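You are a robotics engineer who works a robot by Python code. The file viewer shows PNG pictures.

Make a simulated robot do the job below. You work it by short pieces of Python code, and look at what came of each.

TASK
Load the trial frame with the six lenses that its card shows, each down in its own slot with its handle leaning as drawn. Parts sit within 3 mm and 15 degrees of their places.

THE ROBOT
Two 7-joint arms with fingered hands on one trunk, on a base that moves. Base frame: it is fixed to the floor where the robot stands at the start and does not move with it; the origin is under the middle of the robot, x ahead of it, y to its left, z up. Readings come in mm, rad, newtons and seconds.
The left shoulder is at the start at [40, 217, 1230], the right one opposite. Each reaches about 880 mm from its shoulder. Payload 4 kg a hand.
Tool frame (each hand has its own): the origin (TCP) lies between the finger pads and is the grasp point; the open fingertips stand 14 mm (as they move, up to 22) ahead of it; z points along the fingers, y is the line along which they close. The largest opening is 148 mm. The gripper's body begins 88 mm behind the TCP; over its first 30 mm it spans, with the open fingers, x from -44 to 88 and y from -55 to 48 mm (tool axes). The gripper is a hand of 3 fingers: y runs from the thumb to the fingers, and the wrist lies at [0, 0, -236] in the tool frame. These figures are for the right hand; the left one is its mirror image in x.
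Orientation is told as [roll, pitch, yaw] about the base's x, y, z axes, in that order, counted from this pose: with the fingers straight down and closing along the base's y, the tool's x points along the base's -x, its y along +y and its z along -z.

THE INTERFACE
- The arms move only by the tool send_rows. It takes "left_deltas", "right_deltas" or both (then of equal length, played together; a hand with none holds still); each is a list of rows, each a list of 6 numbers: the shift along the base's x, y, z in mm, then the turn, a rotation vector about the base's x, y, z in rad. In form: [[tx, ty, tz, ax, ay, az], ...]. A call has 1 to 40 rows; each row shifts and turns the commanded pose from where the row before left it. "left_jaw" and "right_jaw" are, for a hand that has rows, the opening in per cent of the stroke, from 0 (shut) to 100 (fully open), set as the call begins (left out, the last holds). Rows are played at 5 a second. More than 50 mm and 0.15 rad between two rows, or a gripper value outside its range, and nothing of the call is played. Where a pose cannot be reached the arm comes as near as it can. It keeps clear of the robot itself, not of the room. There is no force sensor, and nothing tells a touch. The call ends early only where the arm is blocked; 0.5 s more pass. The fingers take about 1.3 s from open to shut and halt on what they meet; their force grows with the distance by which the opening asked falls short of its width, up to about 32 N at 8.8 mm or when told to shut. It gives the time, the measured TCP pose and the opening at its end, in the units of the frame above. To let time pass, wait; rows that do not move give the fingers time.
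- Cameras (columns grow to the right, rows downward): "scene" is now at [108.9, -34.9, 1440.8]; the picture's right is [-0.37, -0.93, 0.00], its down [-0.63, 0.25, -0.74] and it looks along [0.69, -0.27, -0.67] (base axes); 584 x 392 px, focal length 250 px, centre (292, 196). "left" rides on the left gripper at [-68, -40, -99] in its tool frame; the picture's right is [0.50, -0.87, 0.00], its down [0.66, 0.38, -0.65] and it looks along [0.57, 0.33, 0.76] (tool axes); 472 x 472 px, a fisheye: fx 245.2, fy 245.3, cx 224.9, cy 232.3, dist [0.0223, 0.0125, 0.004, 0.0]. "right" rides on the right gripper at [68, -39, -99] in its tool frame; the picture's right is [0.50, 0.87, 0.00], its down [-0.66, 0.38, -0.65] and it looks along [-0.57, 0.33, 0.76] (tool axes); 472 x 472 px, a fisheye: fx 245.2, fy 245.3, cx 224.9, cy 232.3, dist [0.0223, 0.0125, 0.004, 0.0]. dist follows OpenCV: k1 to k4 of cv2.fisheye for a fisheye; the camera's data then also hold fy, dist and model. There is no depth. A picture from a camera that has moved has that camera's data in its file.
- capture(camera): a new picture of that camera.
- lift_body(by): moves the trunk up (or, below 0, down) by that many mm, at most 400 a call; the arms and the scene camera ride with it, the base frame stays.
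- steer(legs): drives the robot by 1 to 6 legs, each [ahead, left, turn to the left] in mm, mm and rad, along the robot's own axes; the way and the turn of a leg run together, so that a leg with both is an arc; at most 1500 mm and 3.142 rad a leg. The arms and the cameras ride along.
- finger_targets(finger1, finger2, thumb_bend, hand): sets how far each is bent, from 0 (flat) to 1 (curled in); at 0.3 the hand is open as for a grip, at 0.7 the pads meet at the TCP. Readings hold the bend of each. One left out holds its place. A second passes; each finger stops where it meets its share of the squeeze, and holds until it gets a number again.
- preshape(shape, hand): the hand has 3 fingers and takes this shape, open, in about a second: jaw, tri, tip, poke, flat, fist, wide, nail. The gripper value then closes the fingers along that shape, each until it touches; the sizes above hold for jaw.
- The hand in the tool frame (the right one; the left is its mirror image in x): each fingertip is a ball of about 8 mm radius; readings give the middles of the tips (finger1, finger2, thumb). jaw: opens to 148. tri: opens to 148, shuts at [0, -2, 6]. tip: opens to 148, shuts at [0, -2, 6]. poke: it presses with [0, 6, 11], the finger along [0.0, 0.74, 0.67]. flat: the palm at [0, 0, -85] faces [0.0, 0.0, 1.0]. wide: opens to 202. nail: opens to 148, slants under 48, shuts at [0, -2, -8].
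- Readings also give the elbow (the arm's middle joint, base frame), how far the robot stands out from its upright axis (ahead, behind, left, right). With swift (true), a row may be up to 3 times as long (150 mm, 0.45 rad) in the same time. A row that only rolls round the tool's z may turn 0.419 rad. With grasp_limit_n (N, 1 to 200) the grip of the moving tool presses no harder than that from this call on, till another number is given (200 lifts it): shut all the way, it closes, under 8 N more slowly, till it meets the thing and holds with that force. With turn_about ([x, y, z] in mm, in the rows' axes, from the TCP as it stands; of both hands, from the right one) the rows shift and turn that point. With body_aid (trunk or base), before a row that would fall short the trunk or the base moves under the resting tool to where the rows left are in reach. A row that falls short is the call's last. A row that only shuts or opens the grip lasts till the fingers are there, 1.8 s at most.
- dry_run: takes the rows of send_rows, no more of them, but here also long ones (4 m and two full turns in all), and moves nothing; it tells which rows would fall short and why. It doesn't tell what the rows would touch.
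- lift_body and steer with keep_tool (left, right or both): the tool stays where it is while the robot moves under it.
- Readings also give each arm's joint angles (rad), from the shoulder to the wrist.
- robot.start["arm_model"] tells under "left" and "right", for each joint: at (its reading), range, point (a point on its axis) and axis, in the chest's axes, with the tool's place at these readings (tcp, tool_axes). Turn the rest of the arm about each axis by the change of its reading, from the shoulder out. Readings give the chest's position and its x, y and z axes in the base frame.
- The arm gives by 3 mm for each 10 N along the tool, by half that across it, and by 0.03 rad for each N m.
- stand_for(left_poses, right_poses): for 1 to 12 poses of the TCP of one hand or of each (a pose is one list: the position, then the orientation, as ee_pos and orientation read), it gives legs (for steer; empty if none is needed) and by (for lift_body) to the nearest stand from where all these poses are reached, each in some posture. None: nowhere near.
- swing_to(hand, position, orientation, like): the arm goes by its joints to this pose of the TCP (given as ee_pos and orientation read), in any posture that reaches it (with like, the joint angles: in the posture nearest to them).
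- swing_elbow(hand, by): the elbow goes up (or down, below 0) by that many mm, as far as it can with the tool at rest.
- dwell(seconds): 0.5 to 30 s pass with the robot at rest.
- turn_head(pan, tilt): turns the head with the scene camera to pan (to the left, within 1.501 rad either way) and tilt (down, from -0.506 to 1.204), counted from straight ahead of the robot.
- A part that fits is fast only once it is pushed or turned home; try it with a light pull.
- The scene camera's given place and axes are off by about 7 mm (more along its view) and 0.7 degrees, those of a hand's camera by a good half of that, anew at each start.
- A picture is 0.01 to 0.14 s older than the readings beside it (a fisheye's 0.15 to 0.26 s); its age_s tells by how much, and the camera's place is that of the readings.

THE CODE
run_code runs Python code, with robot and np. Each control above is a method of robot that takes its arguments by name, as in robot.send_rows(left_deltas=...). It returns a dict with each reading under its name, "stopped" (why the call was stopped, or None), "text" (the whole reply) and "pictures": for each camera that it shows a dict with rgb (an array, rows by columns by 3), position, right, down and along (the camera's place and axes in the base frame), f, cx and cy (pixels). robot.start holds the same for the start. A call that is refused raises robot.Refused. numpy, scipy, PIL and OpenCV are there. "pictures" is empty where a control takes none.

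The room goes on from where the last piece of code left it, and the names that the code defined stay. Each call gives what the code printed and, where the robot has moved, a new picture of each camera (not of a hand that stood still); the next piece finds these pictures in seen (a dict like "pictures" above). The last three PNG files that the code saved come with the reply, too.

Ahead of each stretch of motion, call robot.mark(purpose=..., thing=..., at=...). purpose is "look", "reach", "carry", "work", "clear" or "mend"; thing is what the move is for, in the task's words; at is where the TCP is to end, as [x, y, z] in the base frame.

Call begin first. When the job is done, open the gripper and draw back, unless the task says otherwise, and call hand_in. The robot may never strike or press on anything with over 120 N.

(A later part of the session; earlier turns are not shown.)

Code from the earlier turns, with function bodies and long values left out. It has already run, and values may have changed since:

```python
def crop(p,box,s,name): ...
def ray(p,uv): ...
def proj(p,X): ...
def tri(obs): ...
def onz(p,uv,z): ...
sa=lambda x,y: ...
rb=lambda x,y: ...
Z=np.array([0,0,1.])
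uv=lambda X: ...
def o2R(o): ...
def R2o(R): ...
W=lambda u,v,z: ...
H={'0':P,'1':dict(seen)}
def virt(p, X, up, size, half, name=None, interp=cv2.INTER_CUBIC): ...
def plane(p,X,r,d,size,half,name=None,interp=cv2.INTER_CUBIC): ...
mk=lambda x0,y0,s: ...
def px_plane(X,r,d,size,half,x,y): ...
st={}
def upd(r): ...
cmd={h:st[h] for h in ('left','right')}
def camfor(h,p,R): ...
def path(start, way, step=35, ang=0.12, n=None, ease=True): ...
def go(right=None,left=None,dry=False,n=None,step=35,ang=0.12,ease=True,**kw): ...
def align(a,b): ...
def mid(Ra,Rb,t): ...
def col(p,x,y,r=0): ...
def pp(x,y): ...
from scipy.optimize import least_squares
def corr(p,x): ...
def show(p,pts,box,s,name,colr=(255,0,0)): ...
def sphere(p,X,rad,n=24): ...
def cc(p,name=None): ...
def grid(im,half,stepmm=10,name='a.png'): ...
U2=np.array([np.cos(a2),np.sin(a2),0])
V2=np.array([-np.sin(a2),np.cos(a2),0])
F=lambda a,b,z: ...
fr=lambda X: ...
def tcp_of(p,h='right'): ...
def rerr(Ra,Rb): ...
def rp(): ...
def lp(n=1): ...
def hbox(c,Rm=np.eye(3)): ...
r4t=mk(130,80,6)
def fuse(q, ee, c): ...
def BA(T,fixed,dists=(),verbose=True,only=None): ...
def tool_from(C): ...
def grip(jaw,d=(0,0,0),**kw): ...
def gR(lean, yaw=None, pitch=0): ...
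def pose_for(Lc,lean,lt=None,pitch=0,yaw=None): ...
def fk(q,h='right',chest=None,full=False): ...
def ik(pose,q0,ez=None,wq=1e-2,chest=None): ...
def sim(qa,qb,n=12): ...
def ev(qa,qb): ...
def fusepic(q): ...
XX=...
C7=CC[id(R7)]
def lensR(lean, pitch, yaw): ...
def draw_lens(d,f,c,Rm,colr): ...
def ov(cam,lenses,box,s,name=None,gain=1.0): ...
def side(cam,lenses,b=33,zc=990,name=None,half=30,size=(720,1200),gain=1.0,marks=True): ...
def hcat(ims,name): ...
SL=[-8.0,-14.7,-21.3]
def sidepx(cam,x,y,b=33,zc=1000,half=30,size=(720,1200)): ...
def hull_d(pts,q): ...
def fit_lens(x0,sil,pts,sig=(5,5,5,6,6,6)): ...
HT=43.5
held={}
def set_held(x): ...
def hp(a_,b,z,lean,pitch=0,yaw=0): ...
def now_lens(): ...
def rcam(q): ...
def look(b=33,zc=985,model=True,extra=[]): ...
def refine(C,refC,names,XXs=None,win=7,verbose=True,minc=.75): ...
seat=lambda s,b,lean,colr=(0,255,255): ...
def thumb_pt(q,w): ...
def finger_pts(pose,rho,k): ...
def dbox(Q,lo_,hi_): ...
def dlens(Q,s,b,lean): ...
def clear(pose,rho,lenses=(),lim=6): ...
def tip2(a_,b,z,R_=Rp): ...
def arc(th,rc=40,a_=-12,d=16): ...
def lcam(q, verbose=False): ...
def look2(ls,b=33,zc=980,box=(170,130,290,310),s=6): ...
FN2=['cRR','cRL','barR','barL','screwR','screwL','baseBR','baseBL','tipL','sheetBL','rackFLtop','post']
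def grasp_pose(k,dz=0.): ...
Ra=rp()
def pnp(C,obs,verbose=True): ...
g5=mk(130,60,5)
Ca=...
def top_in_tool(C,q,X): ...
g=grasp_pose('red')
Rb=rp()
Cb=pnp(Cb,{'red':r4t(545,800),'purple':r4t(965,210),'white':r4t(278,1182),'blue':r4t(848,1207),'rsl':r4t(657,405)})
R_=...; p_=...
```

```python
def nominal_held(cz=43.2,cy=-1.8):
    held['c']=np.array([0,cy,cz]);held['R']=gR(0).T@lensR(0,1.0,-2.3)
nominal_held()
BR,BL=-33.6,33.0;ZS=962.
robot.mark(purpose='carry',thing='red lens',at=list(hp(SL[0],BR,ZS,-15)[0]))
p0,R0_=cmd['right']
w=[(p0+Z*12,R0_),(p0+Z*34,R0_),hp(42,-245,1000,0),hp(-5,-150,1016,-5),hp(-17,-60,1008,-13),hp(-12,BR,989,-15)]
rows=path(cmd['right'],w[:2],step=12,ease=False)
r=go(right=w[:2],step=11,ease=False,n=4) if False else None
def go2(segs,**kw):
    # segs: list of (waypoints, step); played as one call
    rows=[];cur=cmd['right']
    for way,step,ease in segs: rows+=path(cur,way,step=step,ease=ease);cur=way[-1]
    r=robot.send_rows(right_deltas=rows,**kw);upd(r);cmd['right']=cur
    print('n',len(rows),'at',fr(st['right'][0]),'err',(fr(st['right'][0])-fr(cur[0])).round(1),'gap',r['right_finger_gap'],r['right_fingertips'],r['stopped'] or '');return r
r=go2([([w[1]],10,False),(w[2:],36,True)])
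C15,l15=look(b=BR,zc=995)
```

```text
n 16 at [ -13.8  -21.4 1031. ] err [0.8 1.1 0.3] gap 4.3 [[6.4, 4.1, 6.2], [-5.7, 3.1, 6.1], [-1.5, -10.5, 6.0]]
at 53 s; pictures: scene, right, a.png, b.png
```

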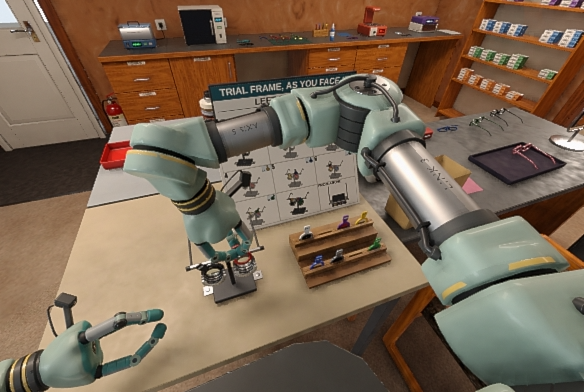

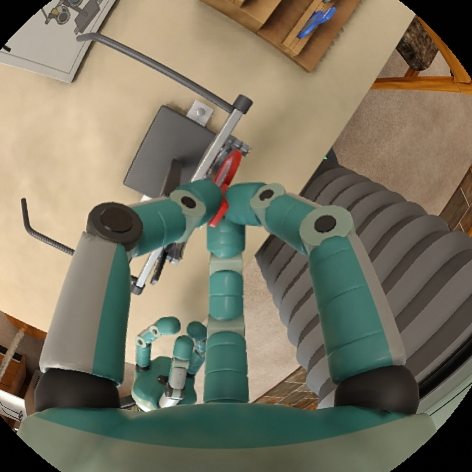

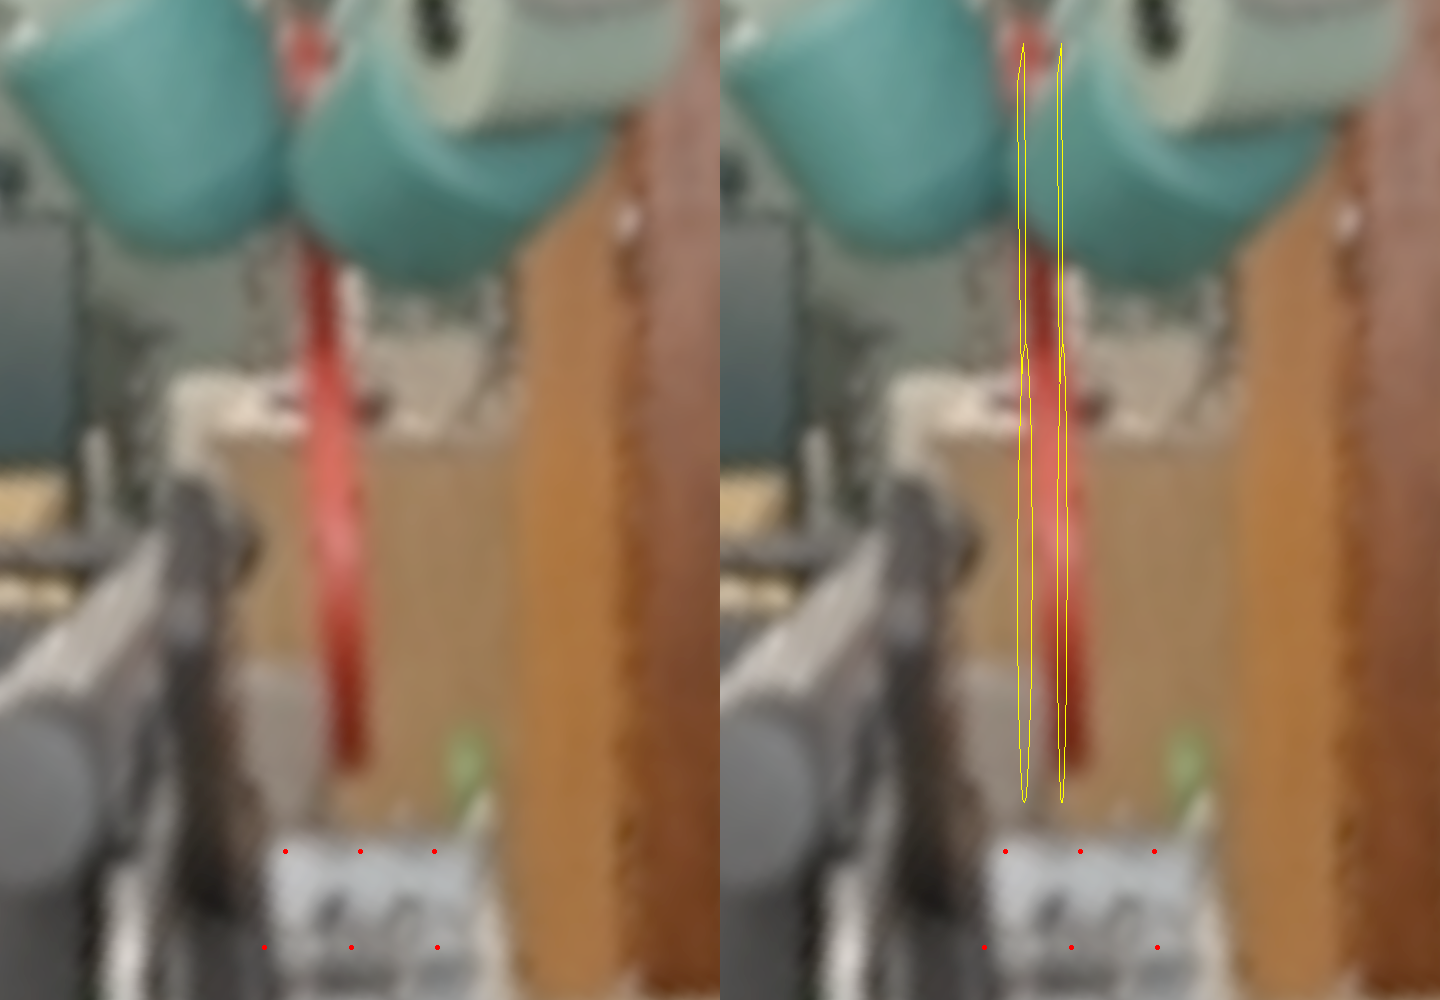

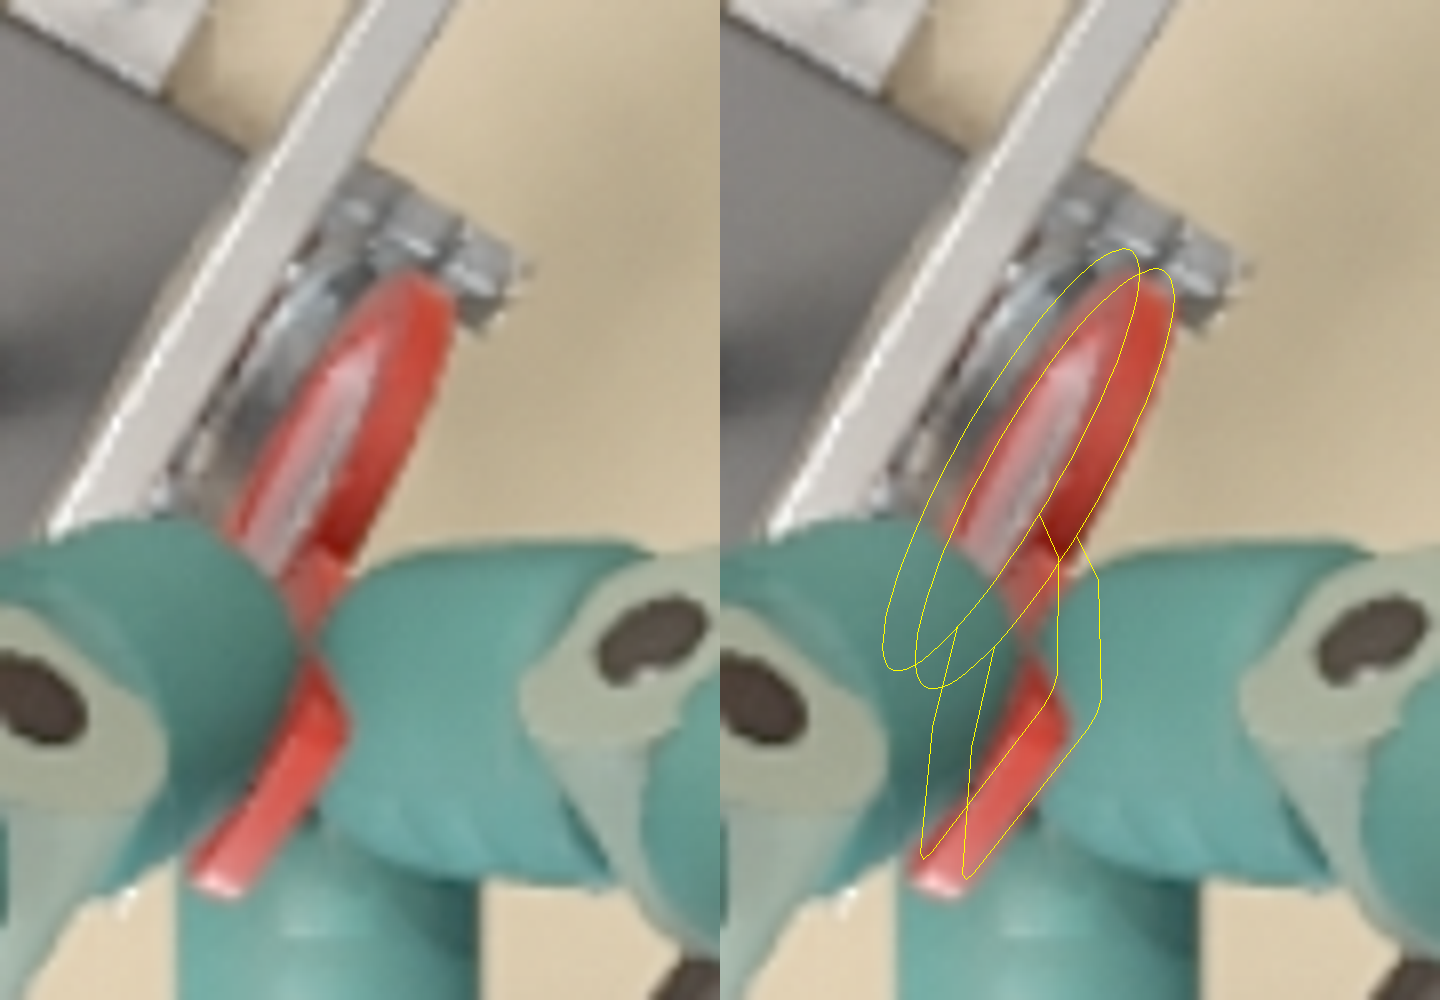

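```python
H['15']=dict(seen)
C15r=refine(C15,C7,FN2);print('true-cmd',(fr(tool_from(C15r)[0])-fr(cmd['right'][0])).round(1))
g8=mk(185,115,8)
sp=lambda l,pts,b,zc:[sidepx(l,*q,b=b,zc=zc,size=(720,1000)) for q in pts]
x=fit_lens([-13,BR,991.6,-15,3,0],[(C15r,[g8(*q) for q in[(457,315),(440,390),(405,470),(362,550),(440,278),(405,272),(350,325),(290,405),(235,510)]]),(l15,sp(l15,[(305,450),(312,560),(325,700),(356,450),(366,560),(368,700),(350,773)],BR,995))],
 [(C15r,(0,7.4,HT-.4),g8(220,885)),(C15r,(0,-7.4,HT-.4),g8(325,722))])
c=F(*x[:3]);Rm=lensR(*x[3:]);print('in true tool',(tool_from(C15r)[1].T@(c-tool_from(C15r)[0])).round(1))
hcat([ov(C15r,[(c,Rm,(255,255,0)),seat(0,BR,0)],(185,115,275,240),8,gain=1.3),side(l15,[(c,Rm,(255,255,0))],b=BR,zc=995,gain=1.4,size=(720,1000))],'a.png')
grid(plane(C15r,F(-12,-20,963),-V2,-U2,(1400,600),70),70,10,'b.png')
```

```text
cam shift [-0.3  0.3 -1.2] [('cRR', 0.86, np.float64(0.2)), ('baseBR', 0.94, np.float64(0.0)), ('baseBL', 0.97, np.float64(0.8)), ('sheetBL', 0.93, np.float64(0.3)), ('rackFLtop', 0.91, np.float64(0.7))]
true-cmd [ 0.4  0.6 -0.7]
lens a,b,z,lean,pitch,yaw [-1.310e+01 -3.270e+01  9.913e+02 -1.480e+01  3.100e+00  7.000e-01] sd [0.2 0.3 0.6 0.8 0.4 0.6] res [-1.1 -0.1  0.2  0.5  0.2 -0.4  0.   0.9 -0.1  0.6  0.3 -0.3  0.5  1.
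  0.4 -0.5 -1.6  1.1  2.  -0.4]
in true tool [ 0.6 -0.6 40.2]
at 53 s; pictures: a.png, b.png
```

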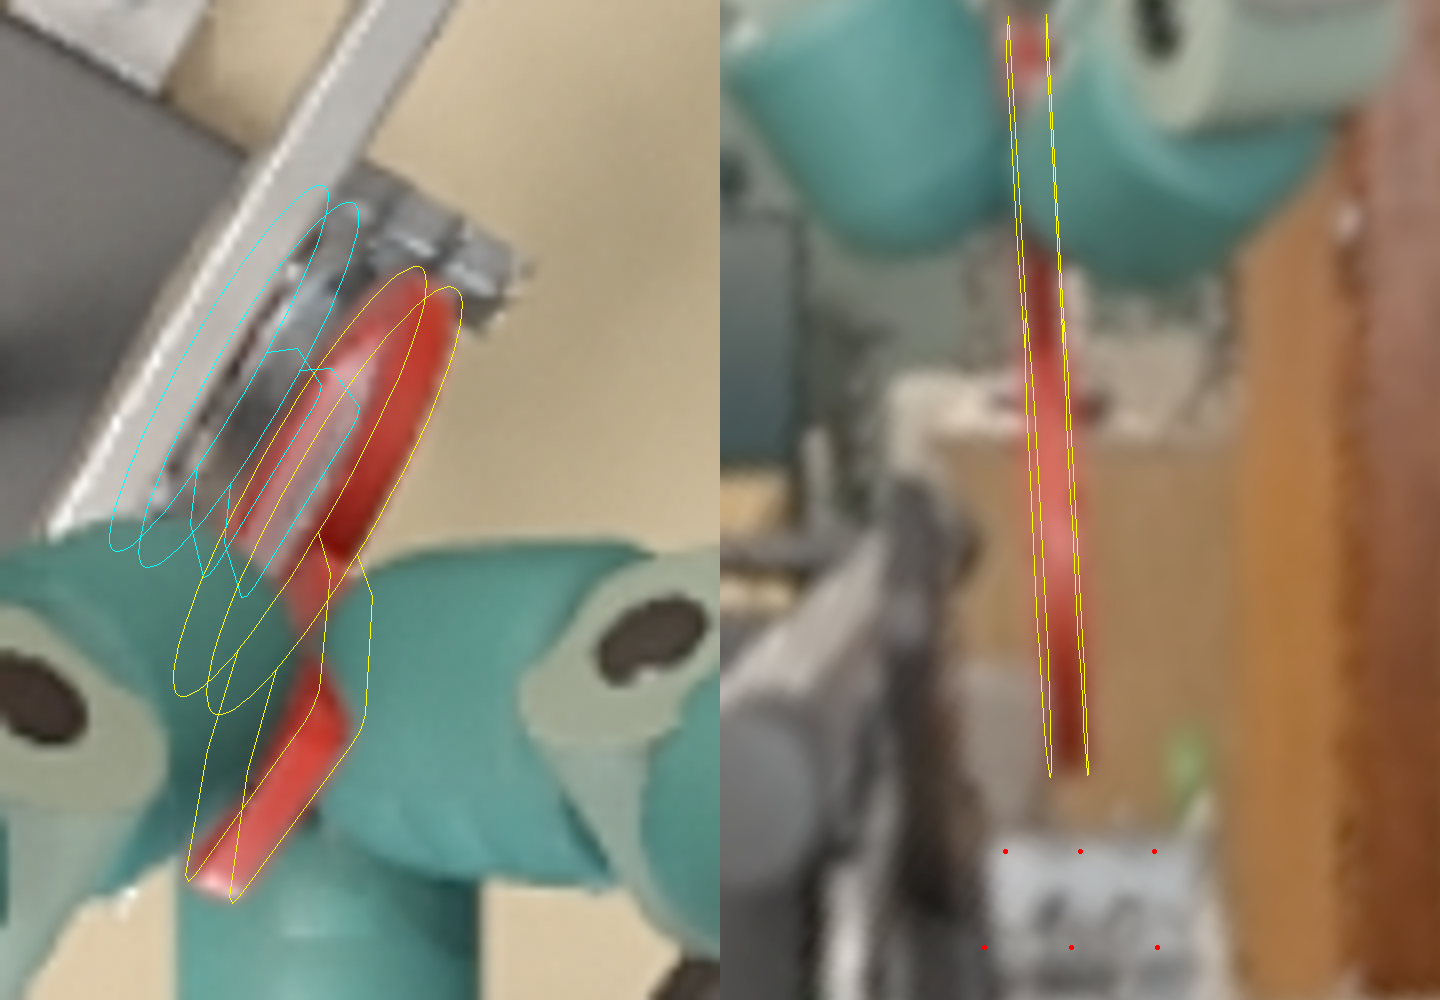

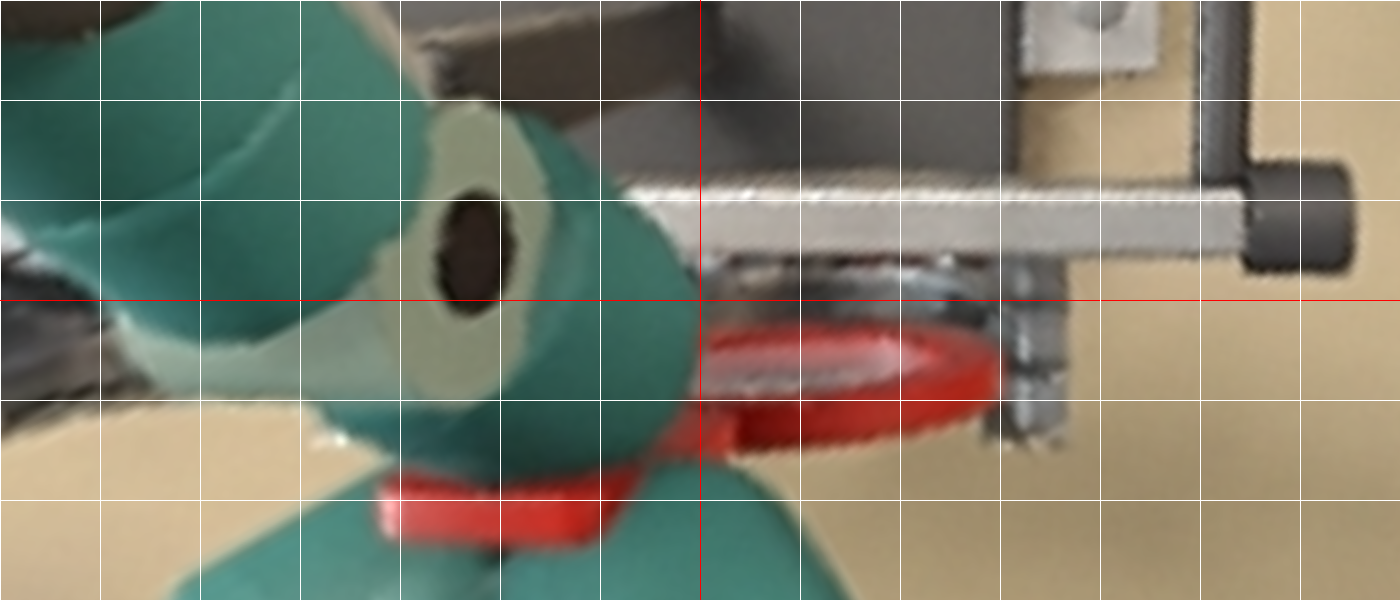

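```python
BR,BL=-32.7,32.8
set_held(x)
r=go(right=[hp(-9,BR,985,-9),hp(-8.2,BR,976,-6)],step=6,ang=.05)
C16,l16=look(b=BR,zc=985)
```

```text
held [-0.3 -0.7 40.8]
right n 6 at [ 617.7 -162.7 1016.1] err [-0.1 -0.4 -0.3] rot err deg [-0.34  0.15 -0.05] gap 4.3
at 55 s; pictures: scene, right, a.png, b.png
```

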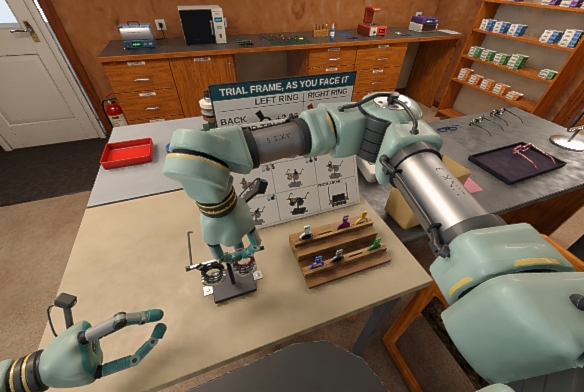

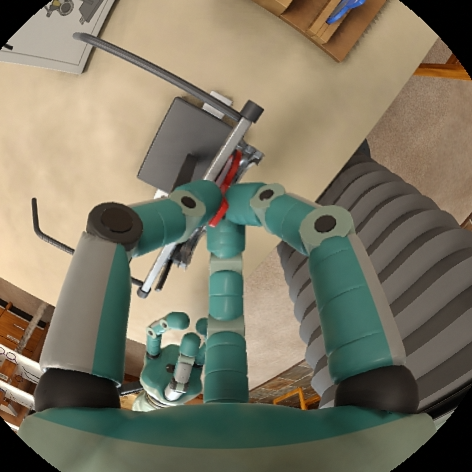

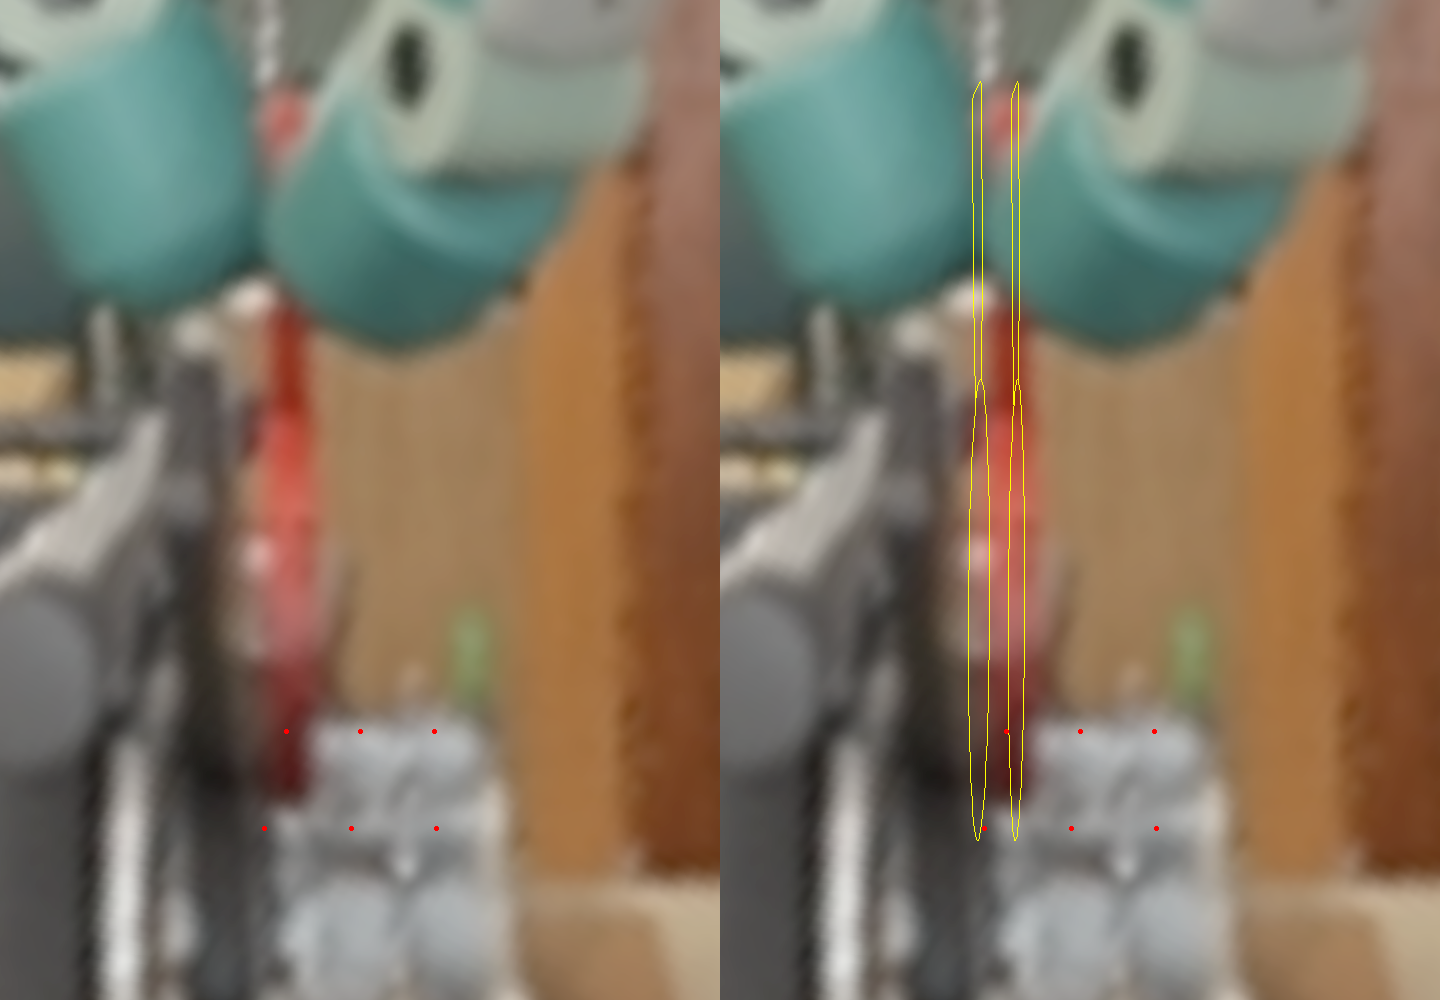

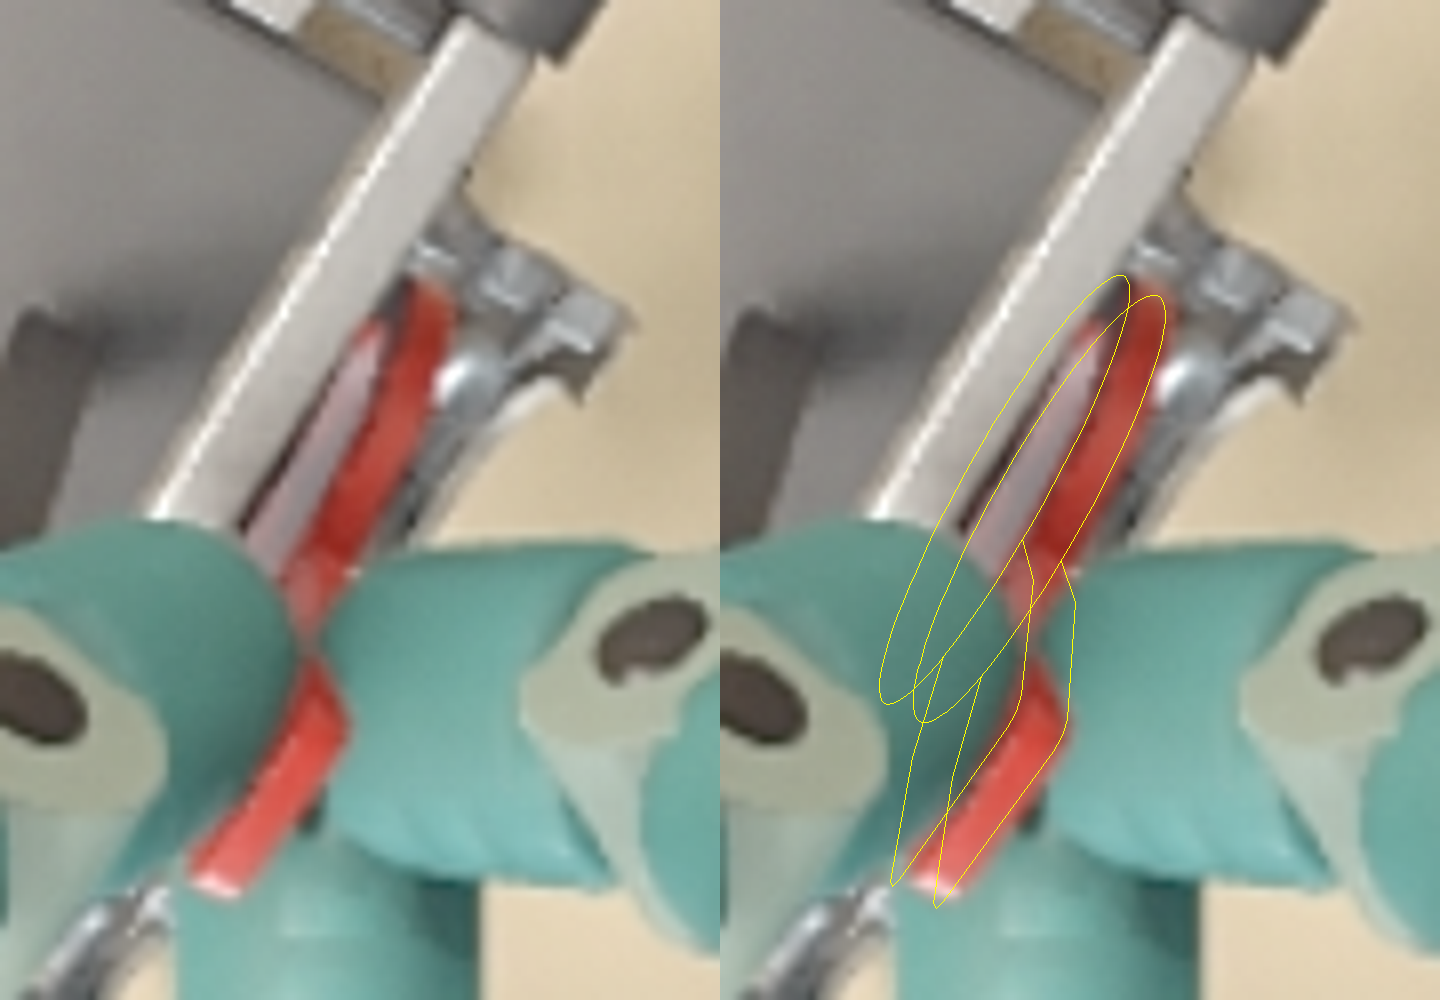

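```python
C16r=refine(C16,C15r,FN2);d=fr(tool_from(C16r)[0])-fr(cmd['right'][0]);print('true-cmd',d.round(1))
db=float(np.clip(-(d[1]-0.6),-1.5,1.5))
r=go(right=[hp(-7.5,BR+db,973,-6),hp(-7.5,BR+db,963.5,-6)],step=3.5)
print(r['right_fingertips'])
C17,l17=look(b=BR,zc=985)
```

```text
cam shift [-0.1  0.4 -1.7] [('cRR', 0.93, np.float64(1.0)), ('barR', 0.96, np.float64(0.6)), ('screwL', 0.95, np.float64(4.3)), ('baseBR', 0.9, np.float64(0.8)), ('baseBL', 0.98, np.float64(0.3)), ('tipL', 0.96, np.float64(0.2)), ('sheetBL', 0.97, np.float64(0.4)), ('rackFLtop', 0.98, np.float64(0.5))]
true-cmd [-0.4  0.1 -2.1]
right n 6 at [ 618.  -161.9 1007.6] err [-0.5 -0.1  3.7] rot err deg [-0.17 -0.02 -0.03] gap 4.5
[[5.8, 5.3, 4.5], [-5.7, 3.1, 6.1], [-0.3, -8.6, 4.8]]
at 57 s; pictures: scene, right, a.png, b.png
```

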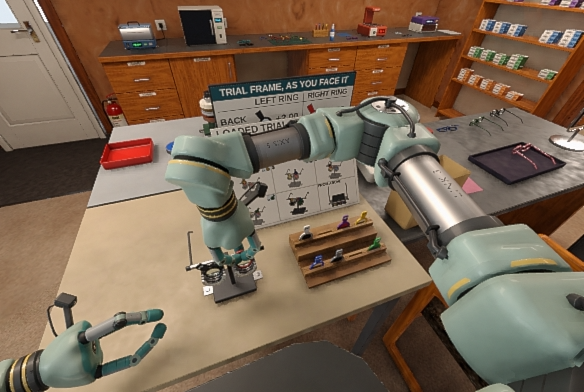

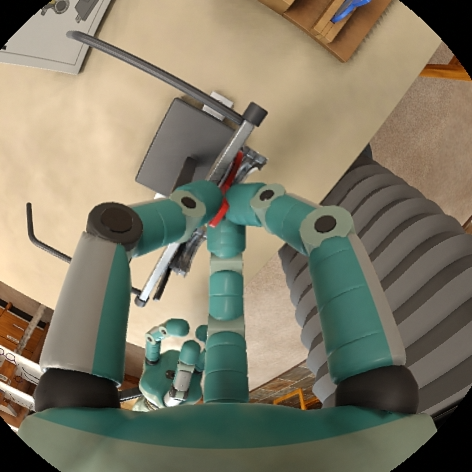

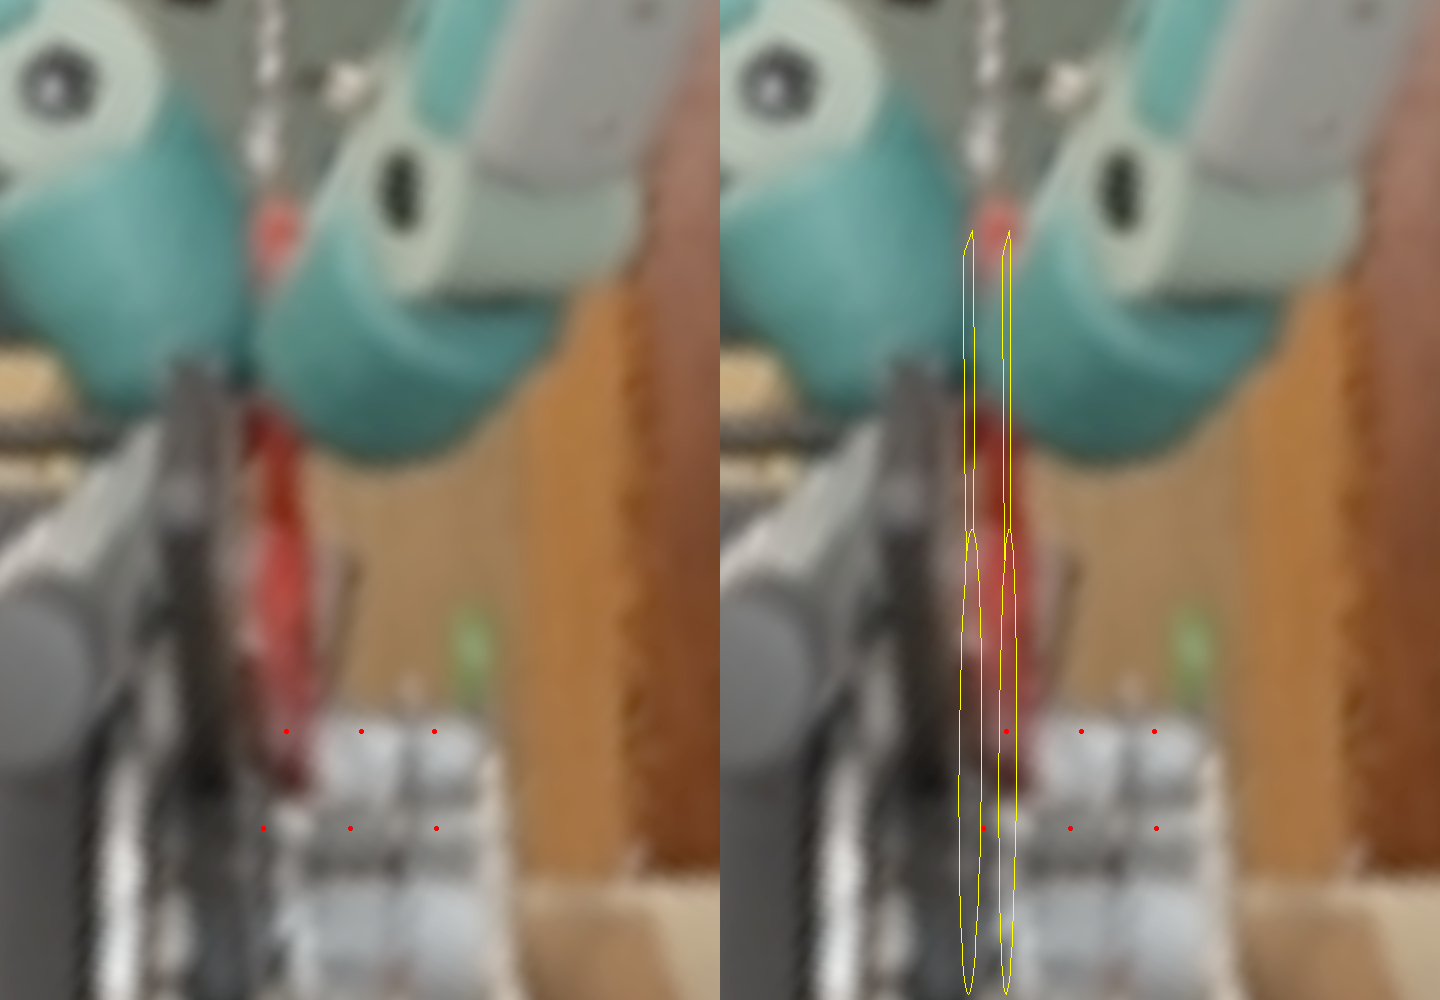

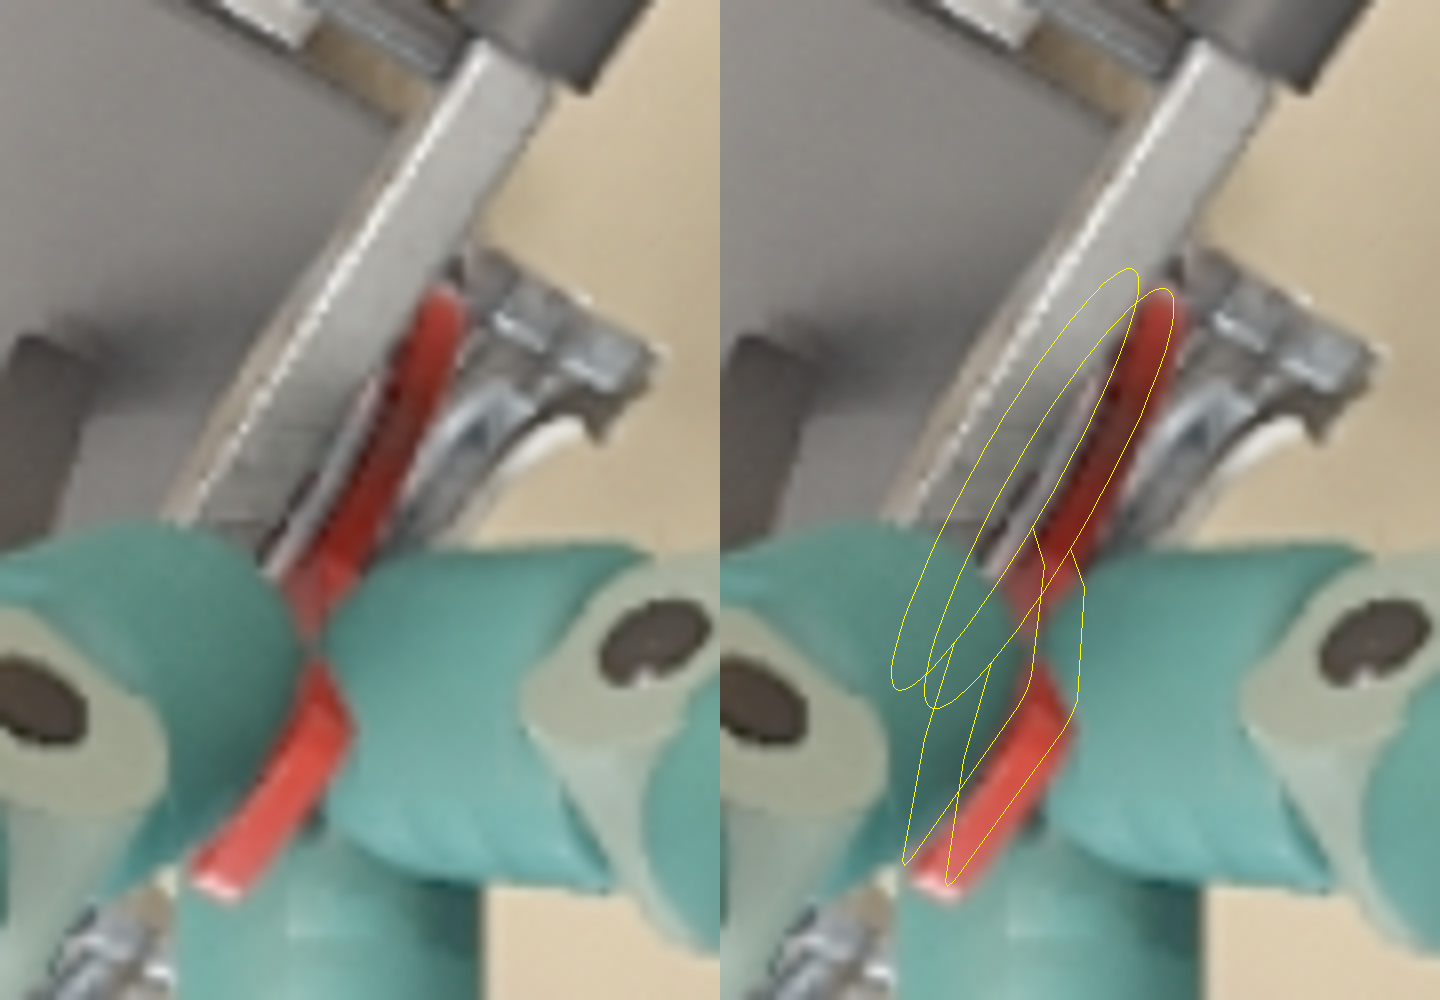

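```python
robot.mark(purpose='carry',thing='red lens',at=list(cmd['right'][0]+Z*2.5))
r=grip(7,(0,0,2.5))
C18,l18=look(b=BR,zc=985,model=False,extra=[(F(SL[0],BR,ZS),lensR(-6,0,0),(0,255,255))])
```

```text
gap 8.7 [[8.0, 6.2, 5.3], [-8.0, 6.2, 4.4], [0.2, -12.0, 5.1]] [0.7, 0.69, 0.67] [ 619.  -162.  1007.7] None
at 57 s; pictures: scene, right, a.png, b.png
```

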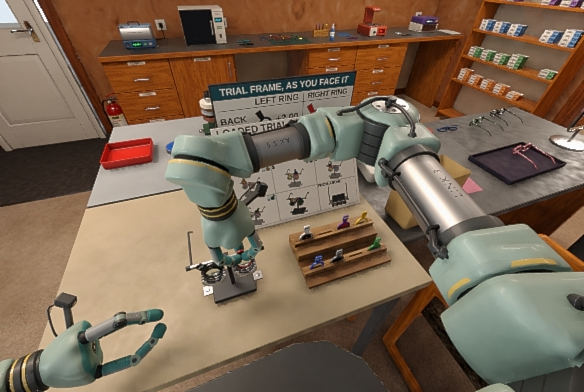

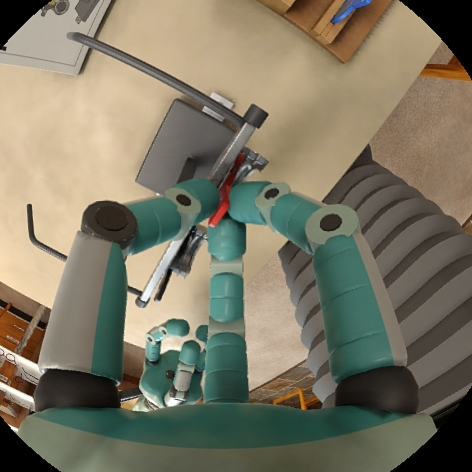

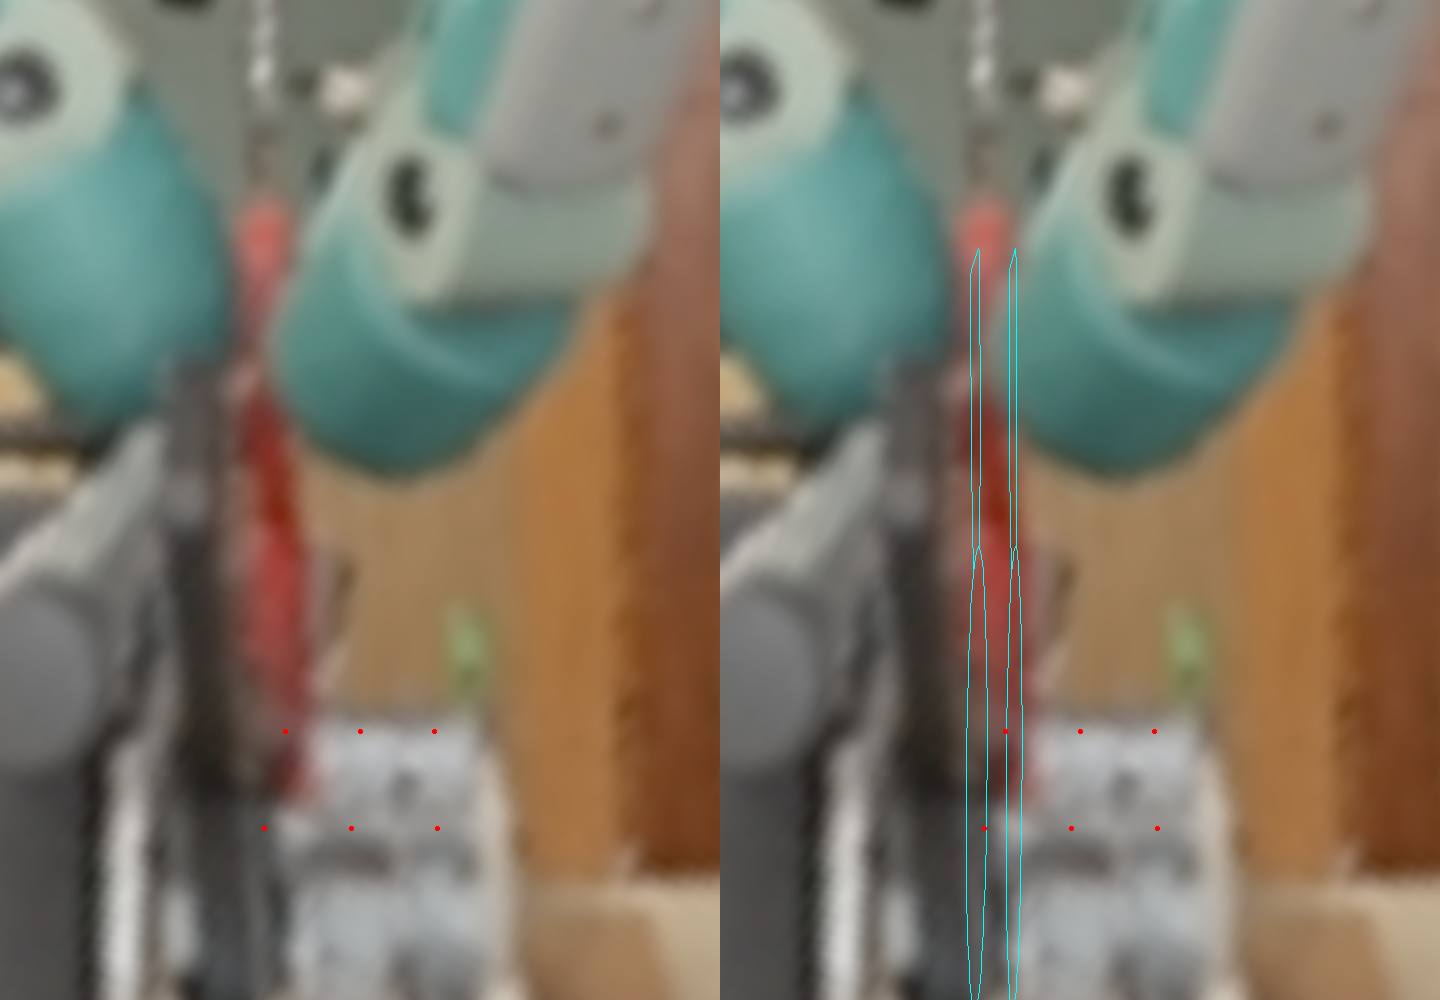

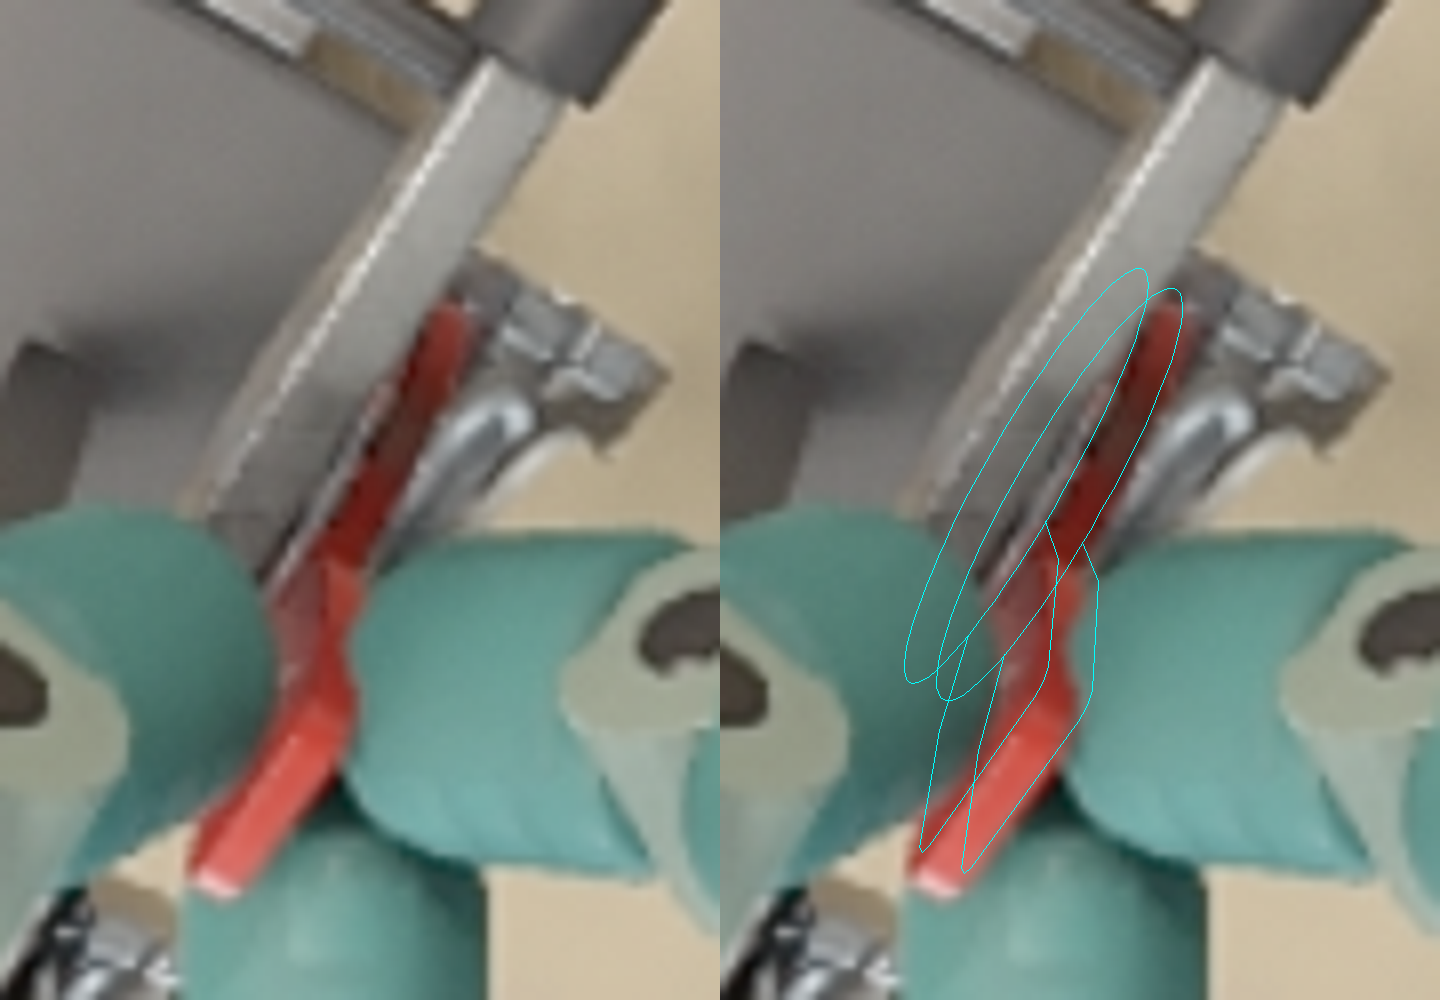

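```python
r=grip(11)
C19,l19=look(b=BR,zc=985,model=False,extra=[(F(SL[0],BR,ZS),lensR(-6,0,0),(0,255,255))])
```

```text
gap 17.0 [[12.3, 8.7, 5.5], [-12.9, 7.9, 5.2], [-0.2, -15.7, 4.5]] [0.66, 0.66, 0.65] [ 618.8 -161.7 1007.3] None
at 58 s; pictures: scene, right, a.png, b.png
```

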